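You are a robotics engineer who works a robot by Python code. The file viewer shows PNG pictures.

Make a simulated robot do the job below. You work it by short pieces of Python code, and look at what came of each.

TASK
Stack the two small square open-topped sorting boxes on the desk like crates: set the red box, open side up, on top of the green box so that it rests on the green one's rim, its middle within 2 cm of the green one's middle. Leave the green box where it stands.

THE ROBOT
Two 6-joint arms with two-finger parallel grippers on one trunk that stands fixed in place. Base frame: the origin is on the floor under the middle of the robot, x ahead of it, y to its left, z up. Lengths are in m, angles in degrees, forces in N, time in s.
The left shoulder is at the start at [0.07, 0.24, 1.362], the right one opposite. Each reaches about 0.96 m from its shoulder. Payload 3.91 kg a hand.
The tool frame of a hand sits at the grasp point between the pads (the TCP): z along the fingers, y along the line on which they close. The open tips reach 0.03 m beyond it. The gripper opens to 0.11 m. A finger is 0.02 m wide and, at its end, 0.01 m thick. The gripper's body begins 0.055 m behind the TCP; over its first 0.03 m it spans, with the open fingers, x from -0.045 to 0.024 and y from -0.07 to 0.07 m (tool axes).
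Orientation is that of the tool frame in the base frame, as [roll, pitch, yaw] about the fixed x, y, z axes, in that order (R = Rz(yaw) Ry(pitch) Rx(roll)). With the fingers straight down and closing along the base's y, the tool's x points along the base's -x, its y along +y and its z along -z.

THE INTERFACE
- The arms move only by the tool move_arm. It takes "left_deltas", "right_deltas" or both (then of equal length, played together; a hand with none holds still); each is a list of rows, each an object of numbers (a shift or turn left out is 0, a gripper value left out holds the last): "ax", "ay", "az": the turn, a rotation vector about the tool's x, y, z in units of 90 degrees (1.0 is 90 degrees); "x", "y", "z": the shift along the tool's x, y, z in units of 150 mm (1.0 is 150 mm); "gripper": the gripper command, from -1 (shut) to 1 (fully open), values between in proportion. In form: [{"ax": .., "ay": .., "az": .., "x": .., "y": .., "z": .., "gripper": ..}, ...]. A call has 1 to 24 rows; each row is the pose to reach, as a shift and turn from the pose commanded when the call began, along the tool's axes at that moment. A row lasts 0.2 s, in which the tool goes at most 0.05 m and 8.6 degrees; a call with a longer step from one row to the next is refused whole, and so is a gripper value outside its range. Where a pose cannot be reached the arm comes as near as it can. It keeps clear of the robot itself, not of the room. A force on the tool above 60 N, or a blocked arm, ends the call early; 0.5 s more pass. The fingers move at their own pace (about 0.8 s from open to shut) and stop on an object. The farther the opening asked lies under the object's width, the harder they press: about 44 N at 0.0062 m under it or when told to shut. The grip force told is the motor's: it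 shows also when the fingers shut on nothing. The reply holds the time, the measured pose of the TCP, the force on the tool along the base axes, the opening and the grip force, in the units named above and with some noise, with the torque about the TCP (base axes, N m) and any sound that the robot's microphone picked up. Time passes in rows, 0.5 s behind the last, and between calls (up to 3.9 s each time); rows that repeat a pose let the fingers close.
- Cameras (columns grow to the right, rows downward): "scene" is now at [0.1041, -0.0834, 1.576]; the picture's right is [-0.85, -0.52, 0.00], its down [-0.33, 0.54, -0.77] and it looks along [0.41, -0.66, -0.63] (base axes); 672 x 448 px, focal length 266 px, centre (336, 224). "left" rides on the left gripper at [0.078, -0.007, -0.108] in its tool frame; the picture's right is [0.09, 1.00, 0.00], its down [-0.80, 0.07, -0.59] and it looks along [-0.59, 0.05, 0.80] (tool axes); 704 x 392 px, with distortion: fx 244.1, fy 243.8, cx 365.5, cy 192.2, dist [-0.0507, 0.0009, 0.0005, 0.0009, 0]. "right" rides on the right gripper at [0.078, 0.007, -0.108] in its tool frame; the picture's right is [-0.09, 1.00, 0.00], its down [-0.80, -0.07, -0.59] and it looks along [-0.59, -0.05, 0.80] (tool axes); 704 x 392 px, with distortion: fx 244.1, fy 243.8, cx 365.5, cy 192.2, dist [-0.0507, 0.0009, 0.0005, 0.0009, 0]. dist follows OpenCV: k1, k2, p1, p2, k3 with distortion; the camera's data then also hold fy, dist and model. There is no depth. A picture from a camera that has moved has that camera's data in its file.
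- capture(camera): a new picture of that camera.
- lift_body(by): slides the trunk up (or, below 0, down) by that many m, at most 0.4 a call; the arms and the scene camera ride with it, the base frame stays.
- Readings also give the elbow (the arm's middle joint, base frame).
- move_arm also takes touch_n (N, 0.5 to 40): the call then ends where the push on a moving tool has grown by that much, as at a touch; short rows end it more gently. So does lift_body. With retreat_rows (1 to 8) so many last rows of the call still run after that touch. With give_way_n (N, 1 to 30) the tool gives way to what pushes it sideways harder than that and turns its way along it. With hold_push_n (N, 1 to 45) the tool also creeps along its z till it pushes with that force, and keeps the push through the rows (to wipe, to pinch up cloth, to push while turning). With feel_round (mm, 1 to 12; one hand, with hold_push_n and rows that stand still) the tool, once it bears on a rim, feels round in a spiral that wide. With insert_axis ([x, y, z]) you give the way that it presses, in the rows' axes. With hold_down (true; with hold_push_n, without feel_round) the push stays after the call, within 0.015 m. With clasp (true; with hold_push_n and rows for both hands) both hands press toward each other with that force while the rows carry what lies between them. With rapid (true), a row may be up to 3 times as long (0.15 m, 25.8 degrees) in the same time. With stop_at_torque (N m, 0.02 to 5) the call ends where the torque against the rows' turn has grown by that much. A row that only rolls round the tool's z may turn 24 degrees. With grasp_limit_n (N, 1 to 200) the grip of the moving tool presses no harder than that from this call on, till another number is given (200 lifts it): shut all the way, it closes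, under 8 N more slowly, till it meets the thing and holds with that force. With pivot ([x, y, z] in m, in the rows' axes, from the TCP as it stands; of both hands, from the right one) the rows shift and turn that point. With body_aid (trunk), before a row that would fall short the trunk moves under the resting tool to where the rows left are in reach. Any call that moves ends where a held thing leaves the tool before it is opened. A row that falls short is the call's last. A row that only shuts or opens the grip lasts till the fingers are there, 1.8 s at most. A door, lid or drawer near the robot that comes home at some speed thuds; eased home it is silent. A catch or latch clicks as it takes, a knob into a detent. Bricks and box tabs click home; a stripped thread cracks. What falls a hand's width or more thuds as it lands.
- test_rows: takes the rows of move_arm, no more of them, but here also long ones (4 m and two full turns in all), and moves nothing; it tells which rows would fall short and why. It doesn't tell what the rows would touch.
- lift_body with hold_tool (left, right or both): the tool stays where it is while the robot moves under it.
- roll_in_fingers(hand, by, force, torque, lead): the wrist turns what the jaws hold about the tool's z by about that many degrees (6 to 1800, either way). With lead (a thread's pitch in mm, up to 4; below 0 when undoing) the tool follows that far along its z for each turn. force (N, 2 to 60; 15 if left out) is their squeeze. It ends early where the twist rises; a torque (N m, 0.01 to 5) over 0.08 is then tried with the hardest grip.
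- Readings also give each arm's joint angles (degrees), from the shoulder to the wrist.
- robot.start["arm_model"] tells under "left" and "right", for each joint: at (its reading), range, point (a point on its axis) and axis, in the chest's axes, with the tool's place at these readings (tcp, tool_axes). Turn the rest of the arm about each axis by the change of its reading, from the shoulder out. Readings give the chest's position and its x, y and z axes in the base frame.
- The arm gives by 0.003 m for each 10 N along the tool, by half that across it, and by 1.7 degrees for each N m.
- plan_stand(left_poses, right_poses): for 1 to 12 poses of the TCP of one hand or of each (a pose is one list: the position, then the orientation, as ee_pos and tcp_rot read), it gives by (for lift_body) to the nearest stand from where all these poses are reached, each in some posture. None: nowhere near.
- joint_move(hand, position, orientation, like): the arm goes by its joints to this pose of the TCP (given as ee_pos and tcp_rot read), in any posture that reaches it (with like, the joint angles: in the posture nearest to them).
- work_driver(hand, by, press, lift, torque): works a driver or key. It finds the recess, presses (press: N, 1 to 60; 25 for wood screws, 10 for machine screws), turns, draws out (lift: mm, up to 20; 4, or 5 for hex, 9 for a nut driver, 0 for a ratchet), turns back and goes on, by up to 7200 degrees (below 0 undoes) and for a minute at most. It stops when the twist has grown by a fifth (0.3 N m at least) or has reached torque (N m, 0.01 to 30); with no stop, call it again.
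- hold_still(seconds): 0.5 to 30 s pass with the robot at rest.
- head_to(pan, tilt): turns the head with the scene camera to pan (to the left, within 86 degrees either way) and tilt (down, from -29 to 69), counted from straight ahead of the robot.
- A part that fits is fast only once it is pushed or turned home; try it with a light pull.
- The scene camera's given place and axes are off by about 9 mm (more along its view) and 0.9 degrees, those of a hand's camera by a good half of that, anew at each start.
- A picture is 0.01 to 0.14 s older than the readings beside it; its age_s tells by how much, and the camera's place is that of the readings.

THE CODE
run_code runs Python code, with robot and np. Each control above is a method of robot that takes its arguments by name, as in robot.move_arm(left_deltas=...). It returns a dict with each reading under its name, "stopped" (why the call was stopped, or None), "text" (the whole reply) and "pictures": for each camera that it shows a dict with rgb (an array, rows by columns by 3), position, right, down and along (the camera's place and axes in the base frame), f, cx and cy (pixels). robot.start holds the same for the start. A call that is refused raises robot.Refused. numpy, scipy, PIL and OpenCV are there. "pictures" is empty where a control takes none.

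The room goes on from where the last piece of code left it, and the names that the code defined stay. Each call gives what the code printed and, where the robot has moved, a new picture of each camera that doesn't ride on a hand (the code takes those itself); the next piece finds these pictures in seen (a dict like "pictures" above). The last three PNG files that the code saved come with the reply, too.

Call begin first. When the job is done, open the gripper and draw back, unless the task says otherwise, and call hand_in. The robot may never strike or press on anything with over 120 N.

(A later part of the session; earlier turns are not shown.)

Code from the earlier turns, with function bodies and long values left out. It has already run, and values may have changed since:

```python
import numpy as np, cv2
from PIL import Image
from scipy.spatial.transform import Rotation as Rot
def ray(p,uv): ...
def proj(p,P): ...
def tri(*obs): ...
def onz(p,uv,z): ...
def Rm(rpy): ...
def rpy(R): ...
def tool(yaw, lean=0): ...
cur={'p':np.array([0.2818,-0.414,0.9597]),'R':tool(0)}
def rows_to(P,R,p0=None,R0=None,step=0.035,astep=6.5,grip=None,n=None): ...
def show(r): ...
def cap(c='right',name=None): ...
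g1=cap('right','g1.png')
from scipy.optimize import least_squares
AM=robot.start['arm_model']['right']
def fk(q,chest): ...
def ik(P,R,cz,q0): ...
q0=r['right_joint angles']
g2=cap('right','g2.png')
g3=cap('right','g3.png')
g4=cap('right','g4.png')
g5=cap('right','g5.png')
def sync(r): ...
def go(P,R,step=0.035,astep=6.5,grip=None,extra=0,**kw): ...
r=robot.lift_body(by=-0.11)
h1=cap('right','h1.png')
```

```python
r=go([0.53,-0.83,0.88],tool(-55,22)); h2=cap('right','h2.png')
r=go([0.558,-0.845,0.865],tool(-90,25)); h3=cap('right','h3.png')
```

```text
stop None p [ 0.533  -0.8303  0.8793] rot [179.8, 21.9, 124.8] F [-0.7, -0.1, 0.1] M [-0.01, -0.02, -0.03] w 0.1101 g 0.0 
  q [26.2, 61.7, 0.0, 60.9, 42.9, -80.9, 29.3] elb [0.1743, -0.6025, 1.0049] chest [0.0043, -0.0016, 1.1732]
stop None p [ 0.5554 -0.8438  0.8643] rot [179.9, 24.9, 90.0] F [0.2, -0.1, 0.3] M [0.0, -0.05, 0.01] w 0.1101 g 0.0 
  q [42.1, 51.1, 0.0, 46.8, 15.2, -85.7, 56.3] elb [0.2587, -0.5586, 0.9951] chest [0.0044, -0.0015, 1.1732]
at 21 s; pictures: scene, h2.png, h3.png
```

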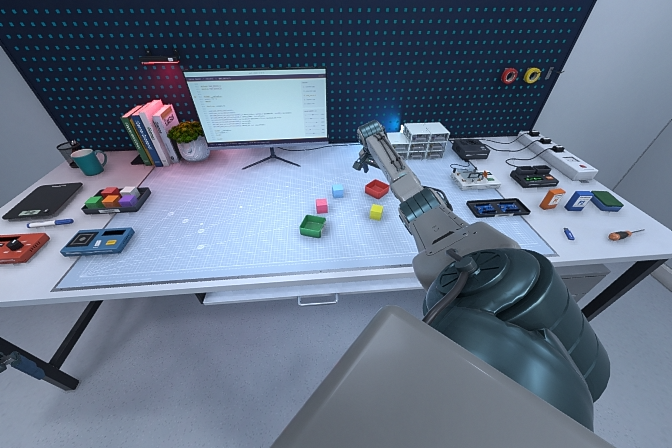

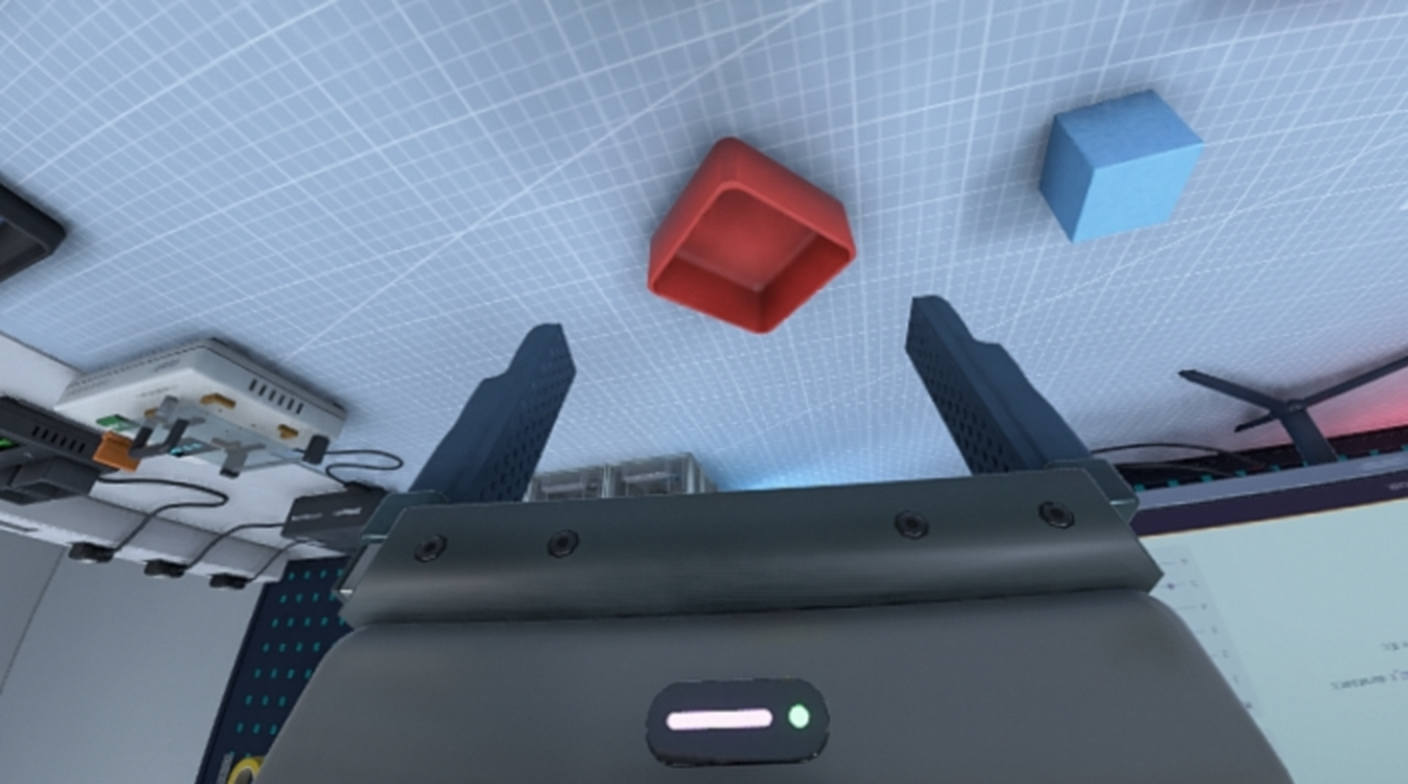

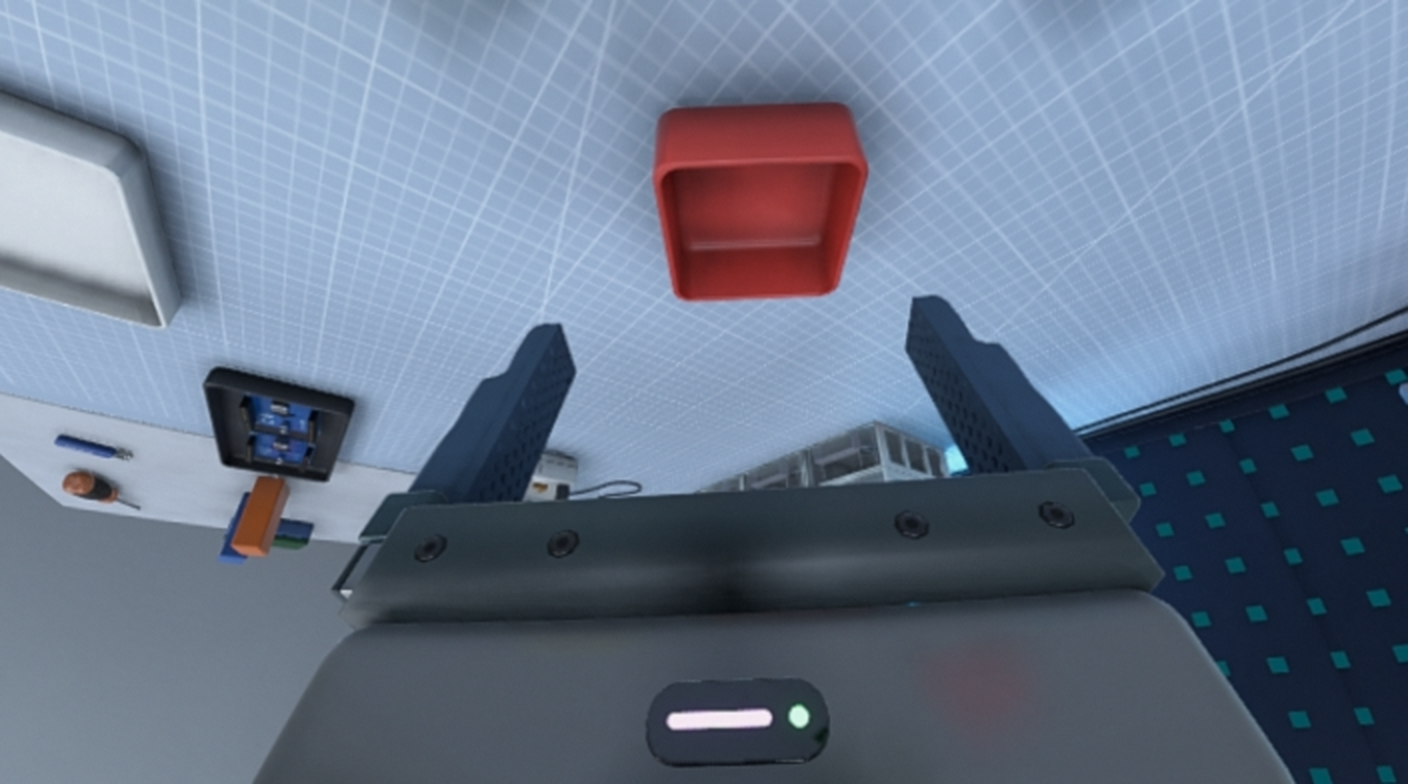

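```python
from scipy import ndimage as ndi
def mask(p,col,seed):
    a=cv2.resize(p['rgb'],None,fx=4,fy=4,interpolation=cv2.INTER_CUBIC).astype(float)
    R_,G_,B_=a[...,0],a[...,1],a[...,2]
    if col=='g': m=(G_-B_>4)&(G_-R_>14)
    else: m=(R_-B_>22)&(R_-G_>30)
    m=ndi.binary_opening(m,iterations=2)
    L,n=ndi.label(m); ids=[i for i in range(1,n+1)]
    sub=L[int(seed[1]*4)-40:int(seed[1]*4)+40,int(seed[0]*4)-40:int(seed[0]*4)+40]; k=np.bincount(sub[sub>0]).argmax()
    m=ndi.binary_fill_holes(L==k)
    c=max(cv2.findContours(m.astype(np.uint8),cv2.RETR_EXTERNAL,cv2.CHAIN_APPROX_NONE)[0],key=len)[:,0].astype(float)
    return (c+0.5)/4-0.5
def boxpts(cx,cy,yaw,z0,z1,a,b,rad,n=7):
    out=[]
    for z,s in ((z0,b),(z1,a)):
        for k in range(4):
            ang=np.radians(np.linspace(0,90,n)+90*k); c=(s/2-rad)*np.sqrt(2)*np.array([np.cos(np.radians(45+90*k)),np.sin(np.radians(45+90*k))])
            out.append(np.c_[c[0]+rad*np.cos(ang),c[1]+rad*np.sin(ang),np.full(n,z)])
    P=np.vstack(out); return P@Rot.from_euler('z',yaw,degrees=True).as_matrix().T+[cx,cy,0]
def corr(p,e):
    A=np.stack([p['right'],p['down'],p['along']],1); A2=A@Rot.from_rotvec(np.radians(e[3:])).as_matrix()
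    q=dict(p); q['position']=p['position']+A@e[:3]; q['right'],q['down'],q['along']=A2.T; return q
def sdist(c,uv):
    h=cv2.convexHull(uv.astype(np.float32),returnPoints=False)[:,0]; H=uv[h]
    E=np.roll(H,-1,0)-H; N=np.c_[E[:,1],-E[:,0]]; N/=np.linalg.norm(N,axis=1)[:,None]+1e-12
    if ((H.mean(0)-H)*N).sum()>0: N=-N
    return ((c[:,None,:]-H[None])*N[None]).sum(2).max(1)
G=[(g1,(393,138)),(g2,(400,166)),(g3,(373,100)),(g4,(378,115)),(g5,(377,108))]
Rr=[(h1,(347,185)),(h2,(375,118)),(h3,(380,100))]
def samp(c,n=80): return c[np.linspace(0,len(c)-1,n).astype(int)]
GC=[(p,samp(mask(p,'g',s))) for p,s in G]; RC=[(p,samp(mask(p,'r',s))) for p,s in Rr]
def unpack(x): 
    return (x[0],x[1],x[2],x[3],x[4],x[5],x[6],x[7]),(x[8],x[9],x[10],x[3],x[11],x[12],x[13],x[7]),x[14:20]
def res(x,w=1):
    g,rr,e=unpack(x); out=[]
    for p,c in GC: out.append(sdist(c,proj(corr(p,e),boxpts(*g))))
    for p,c in RC: out.append(sdist(c,proj(corr(p,e),boxpts(*rr))))
    out.append(w*e/np.array([.003]*3+[.4]*3)*2)
    return np.concatenate(out)
x0=np.array([.6,-.535,27,.76,.79,.07,.068,.006,.558,-.86,0,.79,.07,.068]+[0]*6,float)
for w in (100,1):
    s=least_squares(res,x0,args=(w,),x_scale=[.001,.001,1,.001,.001,.001,.001,.001,.001,.001,1,.001,.001,.001,.001,.001,.001,.2,.2,.2],loss='soft_l1',diff_step=None)
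    g,rr,e=unpack(s.x); print(np.array(g),np.array(rr),e,np.sqrt(np.mean(res(s.x)[:-6]**2)),sep='\n')
def over(p,P,cs=(),box=None,k=5):
    uv=proj(p,P); c=uv.mean(0).astype(int); x0,y0=max(c[0]-75,0),max(c[1]-65,0)
    im=cv2.resize(np.ascontiguousarray(p['rgb'][y0:y0+130,x0:x0+150]),None,fx=k,fy=k,interpolation=cv2.INTER_CUBIC)
    n=28
    for i in range(0,len(uv),n):
        cv2.polylines(im,[(((uv[i:i+n]-[x0,y0]+.5)*k-.5)*16).astype(np.int32)],True,(255,255,0),1,cv2.LINE_AA,4)
    out=np.zeros((130*k,150*k,3),np.uint8); out[:im.shape[0],:im.shape[1]]=im; return out
t=[over(corr(p,e),boxpts(*g),k=3) for p,c in GC]+[over(corr(p,e),boxpts(*rr),k=3) for p,c in RC]
Image.fromarray(np.vstack([np.hstack(t[:4]),np.hstack(t[4:])])).save('fit.png')
```

```text
[ 0.6098 -0.5359 24.5474  0.7565  0.7893  0.0731  0.0684  0.0072]
[ 0.5666 -0.868  -2.9543  0.7565  0.7881  0.0739  0.0685  0.0072]
[-0.     -0.     -0.     -0.     -0.0003 -0.0002]
0.9228791746555077
[ 0.6092 -0.5349 25.1908  0.7559  0.7872  0.0734  0.07    0.0077]
[ 0.5657 -0.8665 -2.9048  0.7559  0.7871  0.0734  0.07    0.0077]
[-0.0039 -0.0049 -0.0011 -0.6946  0.8361 -0.0351]
0.6261749340351417
at 21 s; pictures: fit.png
```

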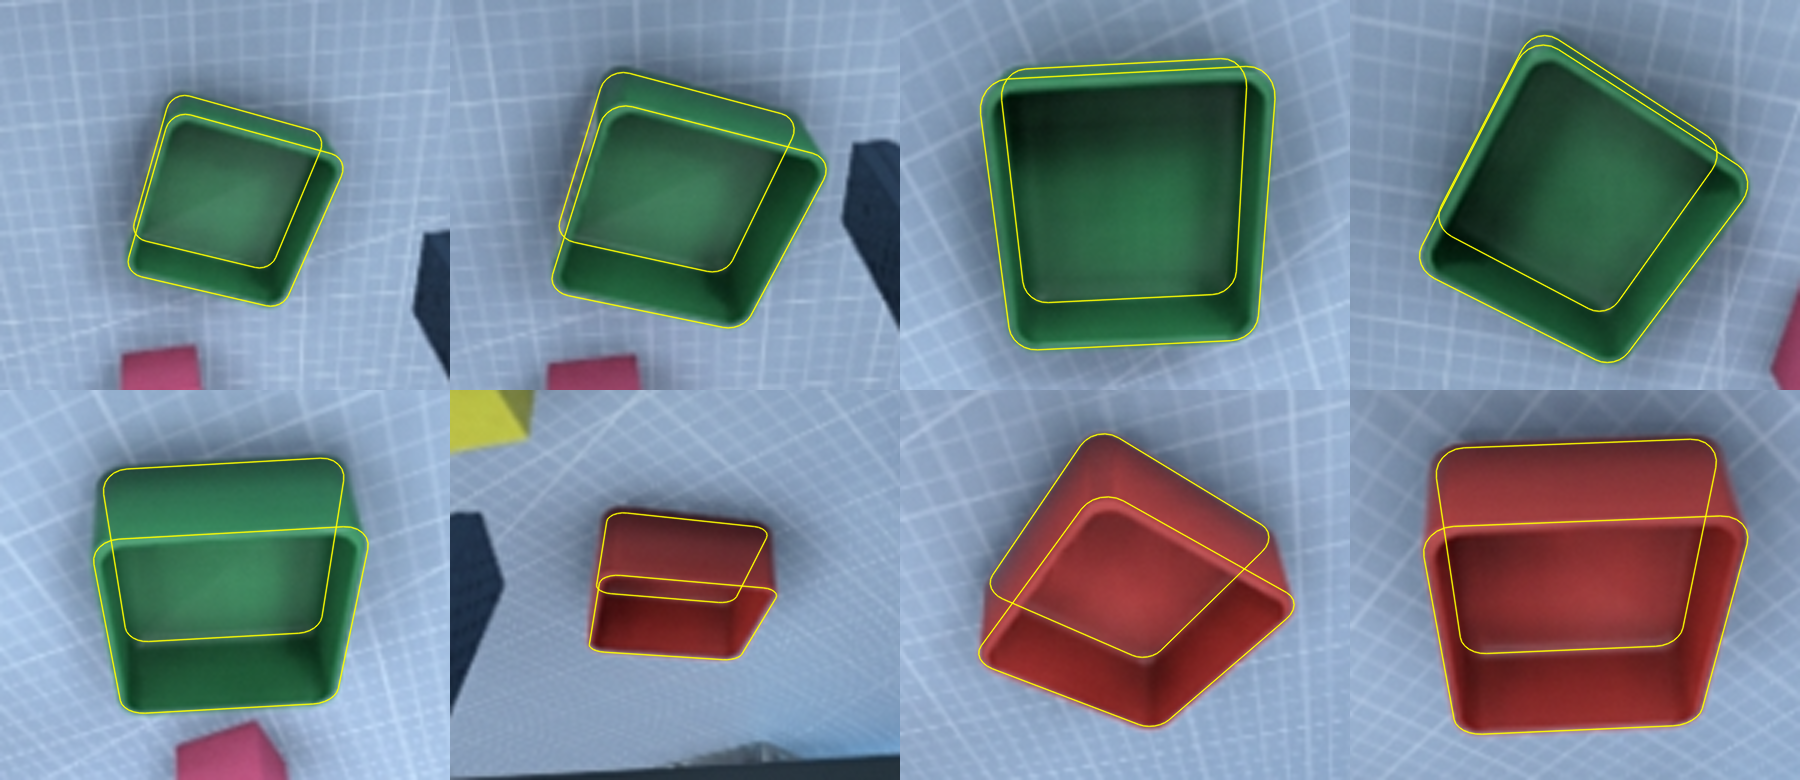

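```python
X=s.x.copy(); gB,rB,eC=unpack(X)
yr=rr[2]-90; Rg=tool(yr,25); dr=np.array([np.cos(np.radians(yr)),np.sin(np.radians(yr)),0])
Pg=np.array([rr[0],rr[1],0.7945])-0.009*dr
print(Pg, robot.test_rows(right_deltas=rows_to(Pg,Rg))['text'])
r=go(Pg+[0,0,0.04],Rg,step=0.015,extra=1); h4=cap('right','h4.png')
r=go(Pg,Rg,step=0.008,touch_n=5,extra=1); h5=cap('right','h5.png')
Image.fromarray(np.hstack([over(corr(h4,e),boxpts(*rr)),over(corr(h5,e),boxpts(*rr))])).save('fit.png')
```

```text
[ 0.5662 -0.8575  0.7945] every row is in reach
stop None p [ 0.5659 -0.8593  0.8358] rot [-179.9, 25.1, 87.2] F [0.0, 0.0, -0.6] M [-0.01, 0.02, -0.01] w 0.1101 g 0.0 
  q [49.7, 48.0, 0.0, 32.9, 8.1, -78.3, 55.9] elb [0.2902, -0.5448, 1.0092] chest [0.0047, -0.0014, 1.1732]
stop None p [ 0.5642 -0.8577  0.7919] rot [-179.9, 25.2, 87.2] F [0.8, 0.2, 0.7] M [0.03, 0.02, 0.01] w 0.1101 g 0.1 
  q [49.9, 46.3, 0.0, 26.5, 6.9, -71.9, 56.4] elb [0.301, -0.5381, 1.0044] chest [0.0045, -0.0014, 1.1732]
at 25 s; pictures: scene, h4.png, h5.png, fit.png
```

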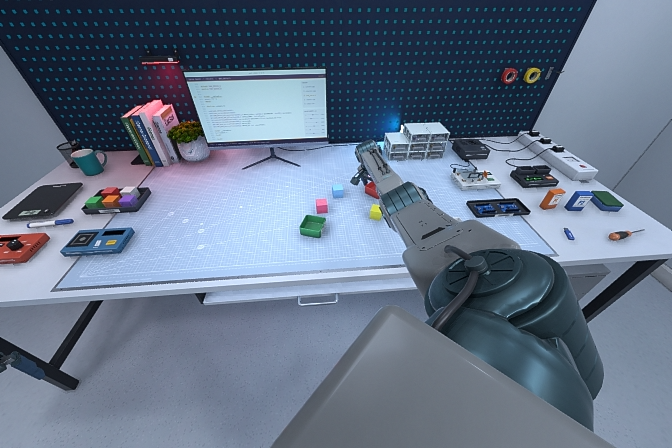

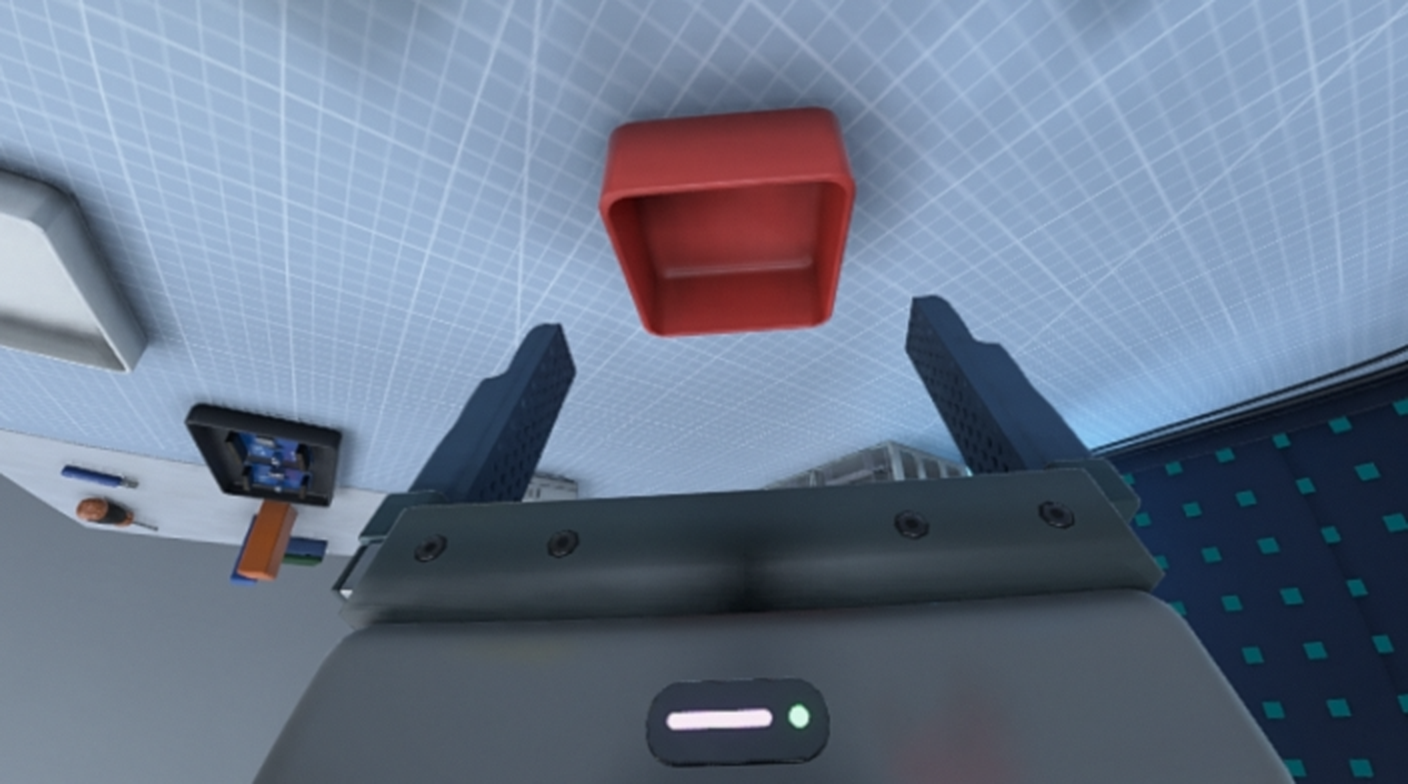

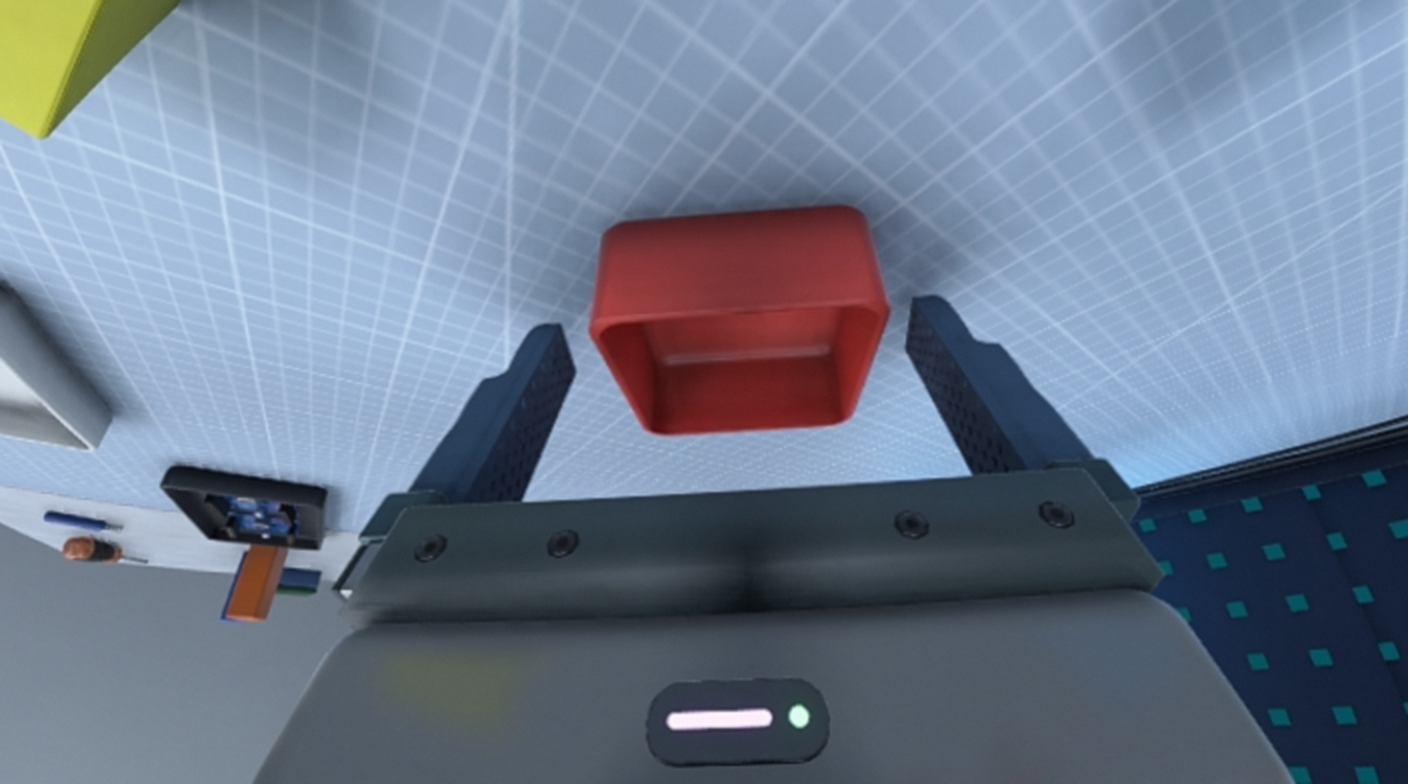

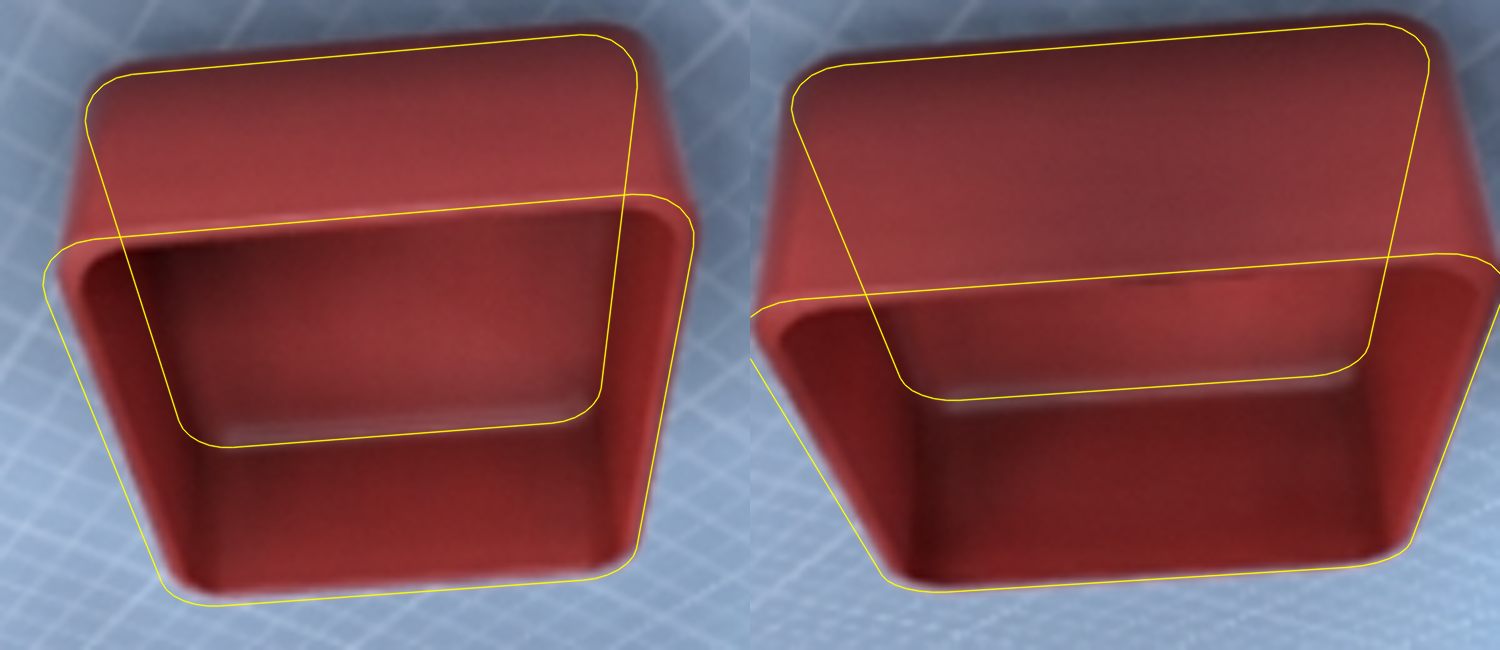

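```python
r=go(cur['p']+[0.0005,0,0.002],Rg,extra=1)
r=robot.move_arm(right_deltas=[{'gripper':-1}]*4,grasp_limit_n=15); sync(r); show(r)
r=robot.hold_still(seconds=0.6); sync(r); show(r)
Pgr,Rgr=cur['p'].copy(),cur['R'].copy()
h6=cap('right','h6.png')
r=go(cur['p']+[0,0.01,0.05],Rg,step=0.01,extra=1); h7=cap('right','h7.png'); P7,R7=cur['p'].copy(),cur['R'].copy()
```

```text
stop None p [ 0.5667 -0.8595  0.7951] rot [180.0, 24.8, 87.0] F [0.1, 0.1, -0.1] M [-0.03, 0.03, 0.0] w 0.1101 g 0.0 
  q [50.5, 46.5, 0.0, 26.1, 7.2, -71.9, 56.1] elb [0.2993, -0.5386, 1.0074] chest [0.0045, -0.0013, 1.1732]
stop None p [ 0.5668 -0.859   0.7953] rot [-179.9, 24.9, 87.1] F [0.6, 0.1, 1.3] M [0.0, -0.02, 0.0] w 0.0746 g 12.0 
  q [50.4, 46.4, 0.0, 26.3, 7.1, -72.0, 56.2] elb [0.3045, -0.5362, 1.007] chest [0.0044, -0.0012, 1.1732]
stop None p [ 0.5668 -0.859   0.7953] rot [-179.9, 24.9, 87.1] F [0.9, 0.0, 0.1] M [-0.05, -0.02, 0.0] w 0.0746 g 12.1 
  q [50.4, 46.4, 0.0, 26.3, 7.2, -72.0, 56.2] elb [0.3045, -0.5362, 1.007] chest [0.0045, -0.0012, 1.1732]
stop None p [ 0.5644 -0.8474  0.8461] rot [-179.9, 24.8, 87.1] F [0.1, 0.2, -0.9] M [0.01, 0.01, -0.04] w 0.0746 g 12.6 
  q [46.3, 48.7, 0.0, 39.5, 10.6, -82.5, 57.5] elb [0.2831, -0.5501, 1.0017] chest [0.0045, -0.0014, 1.1732]
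at 32 s; pictures: scene, h6.png, h7.png
```

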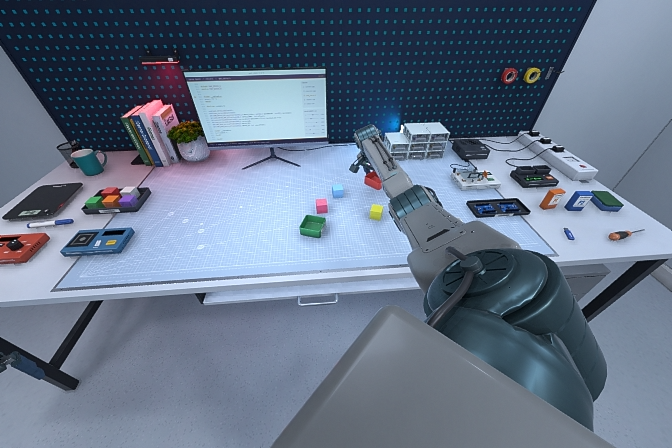

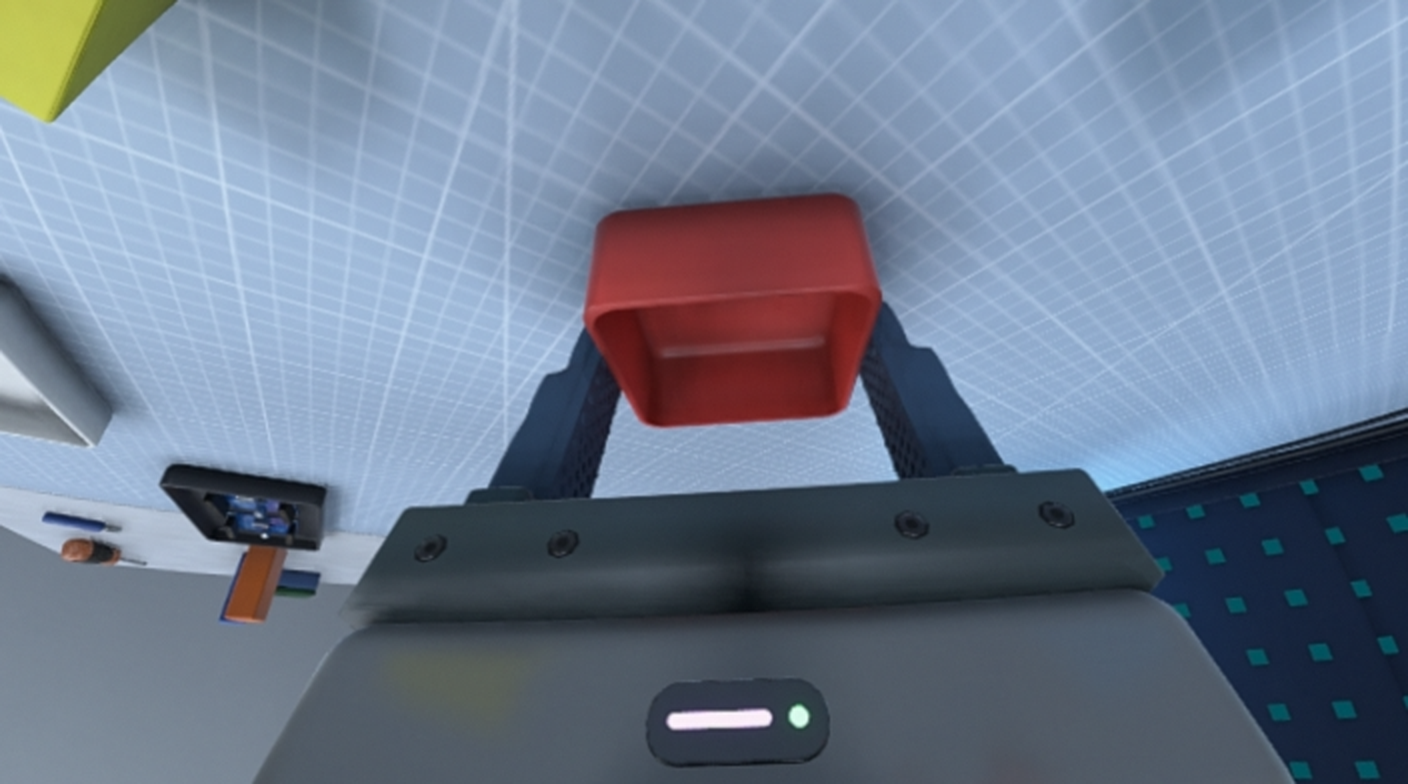

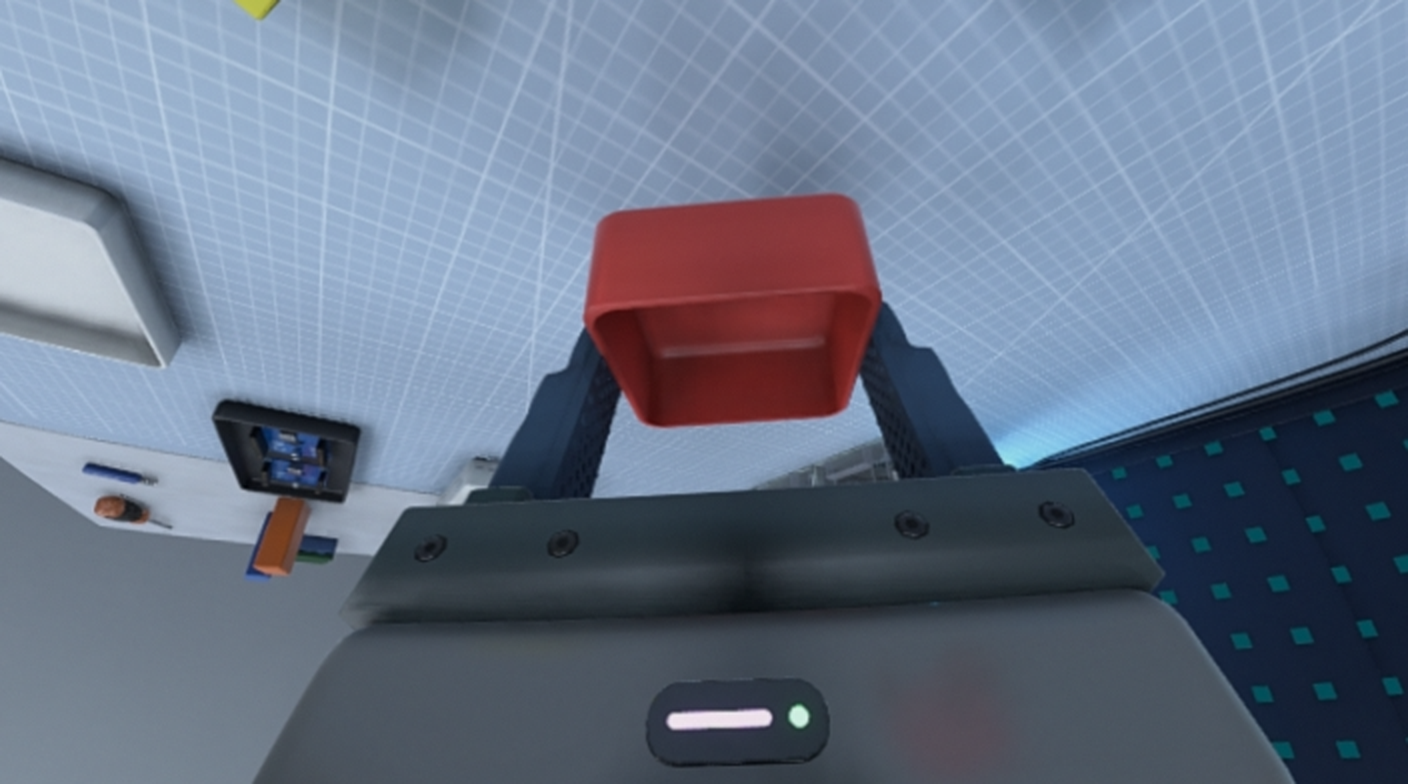

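```python
RC+= [(h4,samp(mask(h4,'r',(365,110)))),(h5,samp(mask(h5,'r',(370,160))))]
s=least_squares(res,X,args=(1,),x_scale=[.001,.001,1,.001,.001,.001,.001,.001,.001,.001,1,.001,.001,.001,.001,.001,.001,.2,.2,.2],loss='soft_l1')
X=s.x.copy(); g,rr,e=unpack(X); print(np.array(g),np.array(rr),e,np.sqrt(np.mean(res(s.x)[:-6]**2)),sep='\n')
c6=samp(mask(h6,'r',(368,150)))
def fitbox(p,c,b0):
    f=lambda x: sdist(c,proj(corr(p,e),boxpts(x[0],x[1],x[2],*b0[3:])))
    s=least_squares(f,b0[:3],x_scale=[.001,.001,1],loss='soft_l1'); return s.x,np.sqrt(np.mean(s.fun**2))
b6,rm=fitbox(h6,c6,rr); print('held',b6,rm)
for p_,c in GC: print(fitbox(p_,c,g))
inh=Rgr.T@(np.array([b6[0],b6[1],rr[3]])-Pgr); print('bottom centre in tool',inh)
r=robot.lift_body(by=0.09); sync(r); show(r)
Rp=tool(g[2]-90,24.9); Pp=np.array([g[0],g[1],g[4]])-Rp@np.array([inh[0],0,inh[2]]); print(Pp)
print(robot.test_rows(right_deltas=rows_to(Pp+[0,0,0.07],Rp))['text'], ik(Pp,Rp,1.263,q0))
r=go(Pp+[0,0,0.06],Rp,step=0.025,extra=1); k1=cap('right','k1.png')
```

```text
[ 0.6092 -0.5349 25.2995  0.7559  0.7872  0.0736  0.0701  0.0079]
[ 0.5662 -0.8671 -2.8759  0.7559  0.7865  0.0732  0.0714  0.0079]
[-0.0043 -0.0035 -0.0012 -0.4068  0.9349 -0.1055]
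0.6834415458265007
held [ 0.5647 -0.8646 -2.8017] 0.9088470729211818
(array([ 0.609 , -0.5348, 25.2339]), np.float64(0.404199556118496))
(array([ 0.6099, -0.5339, 25.3406]), np.float64(0.7342812120072998))
(array([ 0.6092, -0.535 , 25.063 ]), np.float64(0.2981153980775159))
(array([ 0.6094, -0.5353, 24.8702]), np.float64(0.43741677691405545))
(array([ 0.6088, -0.5351, 25.4922]), np.float64(0.2121855526805017))
bottom centre in tool [ 0.0114 -0.0017  0.0381]
stop None p [ 0.567  -0.8477  0.9358] rot [-179.9, 24.7, 87.0] F [0.1, -0.9, 0.6] M [-0.01, 0.03, 0.01] w 0.0746 g 12.4 
  q [46.5, 48.6, 0.0, 39.5, 10.5, -82.6, 57.5] elb [0.2811, -0.5472, 1.0898] chest [0.005, -0.0027, 1.2602]
[ 0.6067 -0.5297  0.8266]
every row is in reach (array([ 20.7,  27.2,   0. ,  82.1,   4.5, -91. ,  58.2]), 0.0, array([ 0.22 , -0.426,  0.931]), array([ 0.573, -0.457,  0.999]))
stop None p [ 0.6063 -0.531   0.885 ] rot [-179.9, 25.3, 115.3] F [0.4, 0.0, -0.6] M [0.0, 0.02, -0.01] w 0.0746 g 12.0 
  q [23.1, 29.5, 0.0, 88.8, 6.2, -99.4, 57.9] elb [0.2259, -0.4416, 0.9417] chest [0.0048, -0.0012, 1.2615]
at 38 s; pictures: scene, k1.png
```

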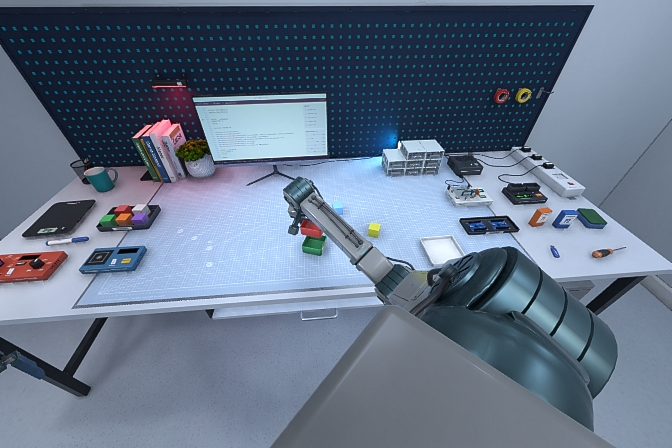

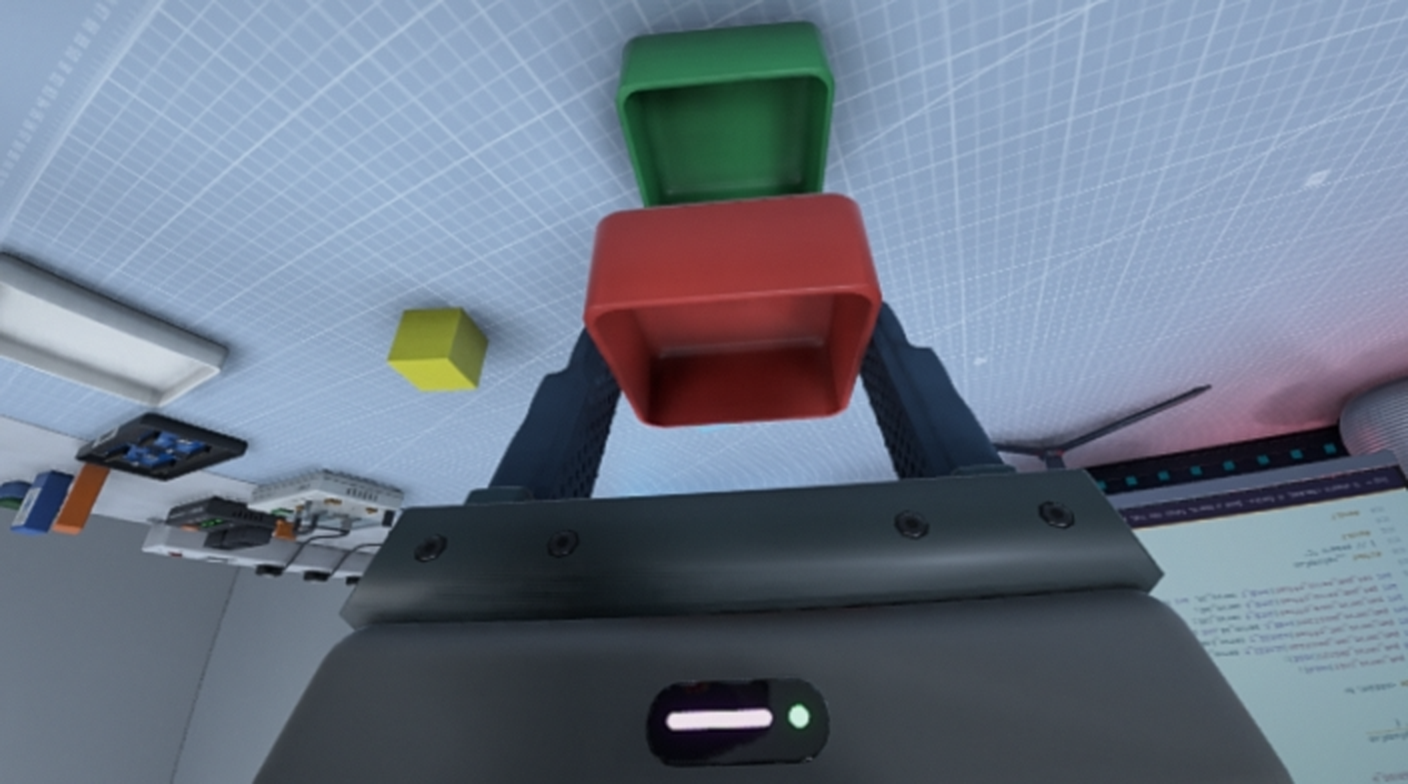

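```python
r=go(Pp+[0,0,0.014],Rp,step=0.01,extra=2,touch_n=4); k2=cap('right','k2.png')
def crop(p,name,box=(270,40,470,230),k=6,models=()):
    x0,y0,x1,y1=box
    im=cv2.resize(np.ascontiguousarray(p['rgb'][y0:y1,x0:x1]),None,fx=k,fy=k,interpolation=cv2.INTER_CUBIC)
    for P,col in models:
        uv=proj(corr(p,e),P)
        for i in range(0,len(uv),28):
            cv2.polylines(im,[(((uv[i:i+28]-[x0,y0]+.5)*k-.5)*16).astype(np.int32)],True,col,1,cv2.LINE_AA,4)
    Image.fromarray(im).save(name)
heldT=(boxpts(b6[0],b6[1],b6[2],*rr[3:])-Pgr)@Rgr
crop(k2,'c.png',models=[(boxpts(*g),(255,255,0)),(heldT@cur['R'].T+cur['p'],(0,255,255))])
print((heldT@cur['R'].T+cur['p'])[:28].mean(0))
```

```text
stop None p [ 0.6044 -0.5298  0.8396] rot [179.8, 24.9, 115.5] F [0.3, -1.1, -0.1] M [-0.01, 0.03, -0.02] w 0.0746 g 12.2 
  q [20.8, 28.1, 0.0, 85.2, 5.4, -93.5, 58.3] elb [0.2159, -0.4325, 0.9331] chest [0.0048, -0.0012, 1.2615]
[ 0.6054 -0.5357  0.8002]
at 40 s; pictures: scene, k2.png, c.png
```

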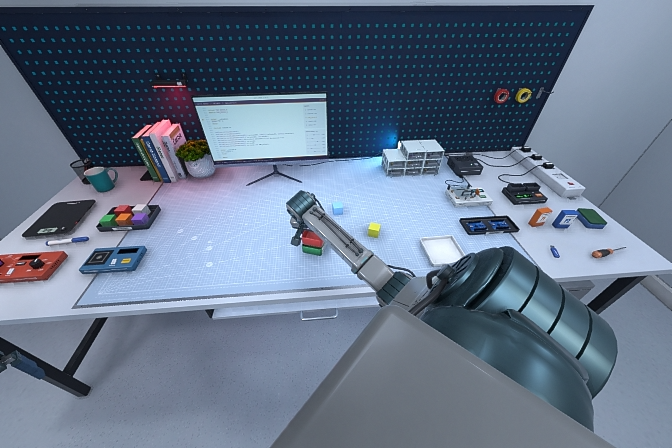

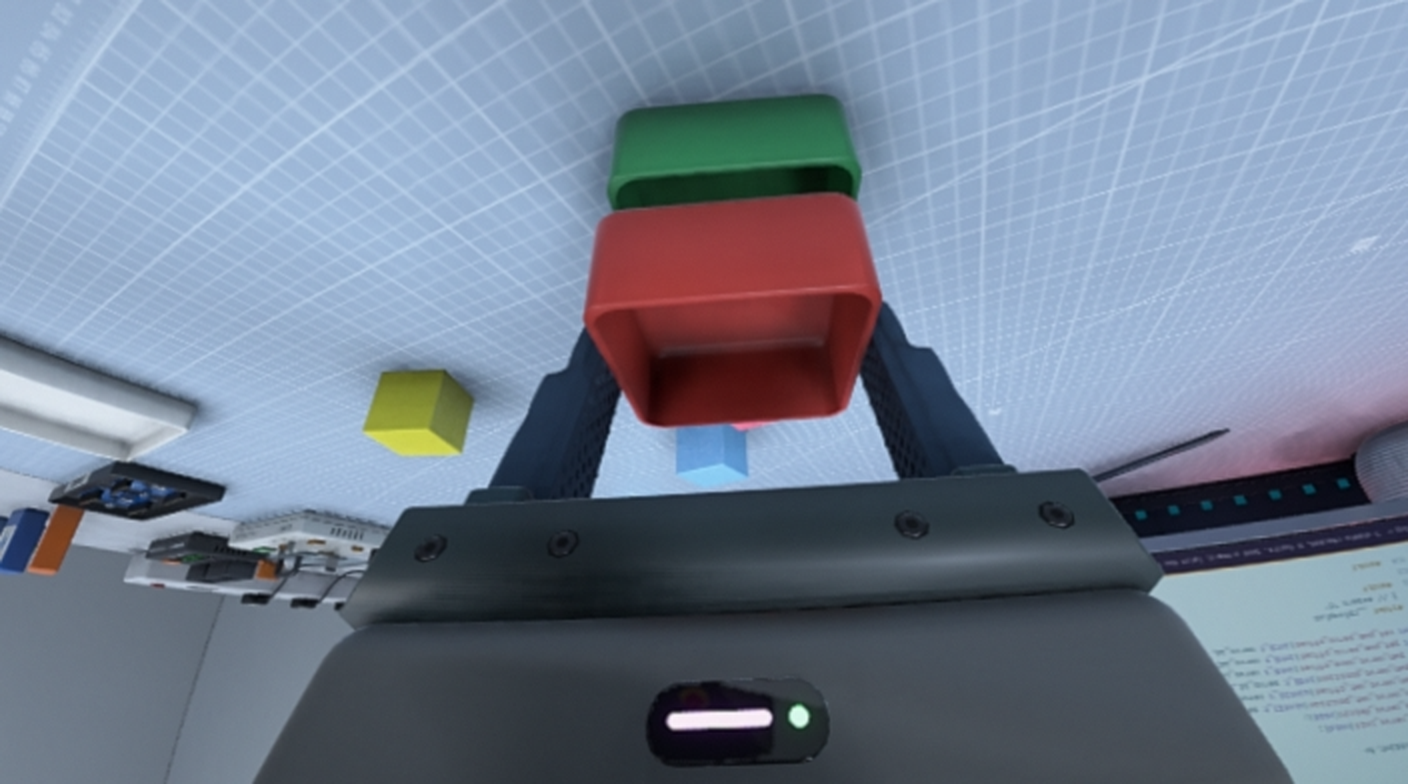

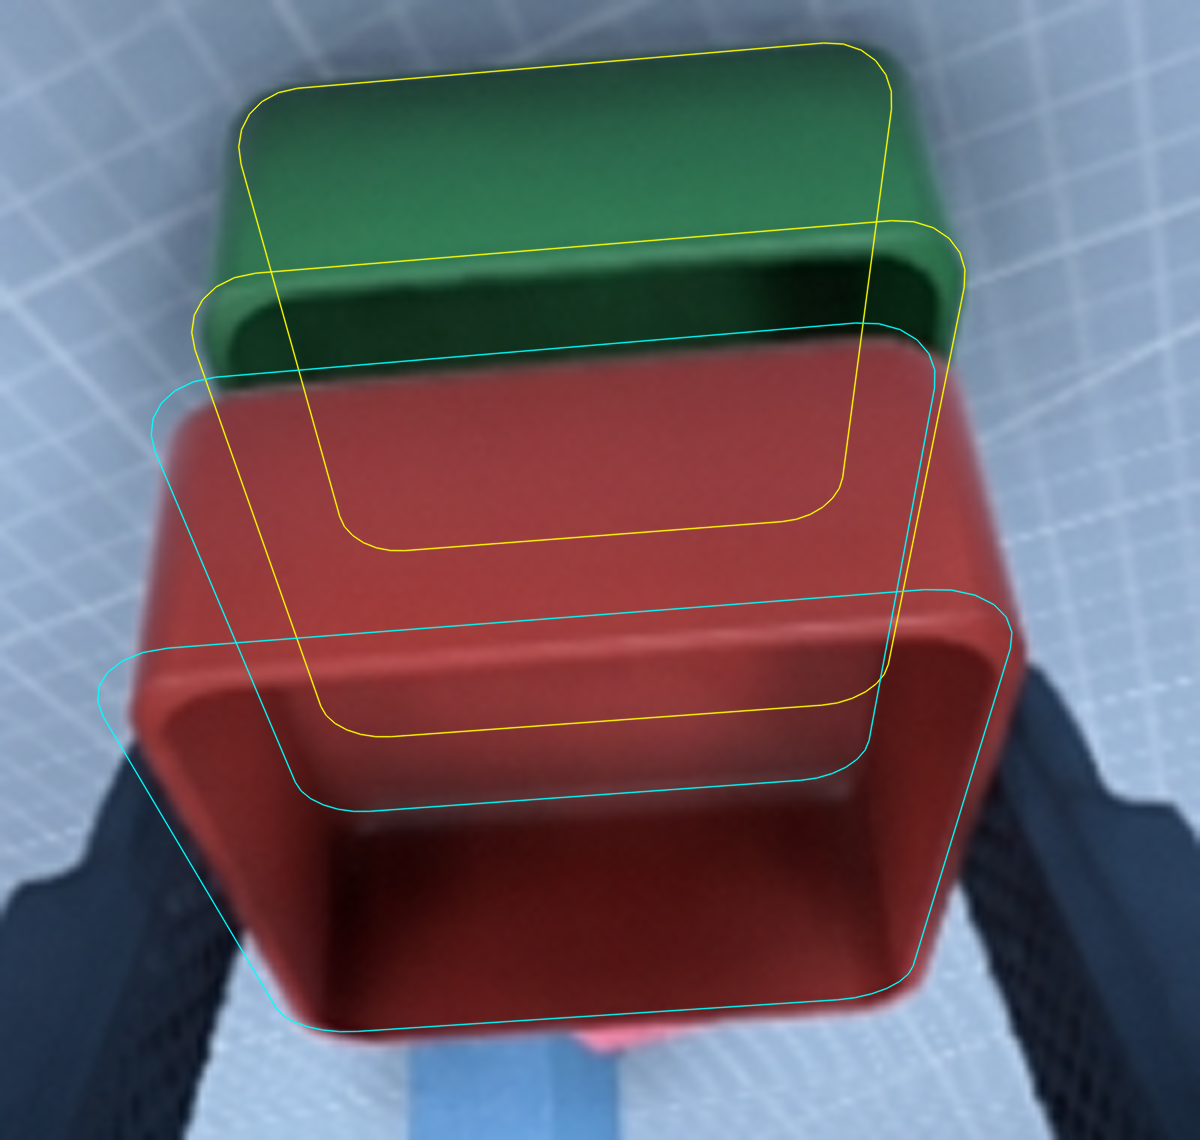

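```python
def rel(p,zgap):
    cr=mask(p,'r',(368,150)); cg=mask(p,'g',(365,65))
    from scipy.spatial import cKDTree
    dg=cKDTree(cr).query(cg)[0]; cg2=samp(cg[dg>5],80)
    xg,rg=fitbox(p,cg2,g)
    b=list(rr); b[0],b[1],b[2]=g[:3]; b[3]=g[4]+zgap; b[4]=b[3]+rr[4]-rr[3]
    crr=cr[cr[:,1]<205]
    xr,r2=fitbox(p,samp(crr,80),b)
    Rz=Rot.from_euler('z',g[2]-90,degrees=True).as_matrix()[:2,:2]
    print('green',xg,rg,'red',xr,r2,'offset fwd,left',Rz.T@(xr[:2]-xg[:2]),'yaw',xr[2]-xg[2])
    return xg,xr,b
xg,xr,b=rel(k2,0.013)
crop(k2,'c.png',models=[(boxpts(*xg,*g[3:]),(255,255,0)),(boxpts(*xr,*b[3:]),(0,255,255))])
for p_,P_,R_ in ((h6,Pgr,Rgr),(h7,P7,R7),(k2,cur['p'],cur['R'])): print(R_.T@(p_['position']-P_),R_.T@p_['along'])
```

```text
green [ 0.6097 -0.5352 25.421 ] 7.212997716350543 red [ 0.6078 -0.5369 25.5058] 0.3406069053909932 offset fwd,left [ 0.0008 -0.0024] yaw 0.08479903583975812
[ 0.0774  0.0053 -0.107 ] [-0.5913 -0.0512  0.8049]
[ 0.0774  0.007  -0.1066] [-0.5928 -0.0529  0.8036]
[ 0.0756  0.0071 -0.1076] [-0.5926 -0.0521  0.8038]
at 40 s; pictures: c.png
```

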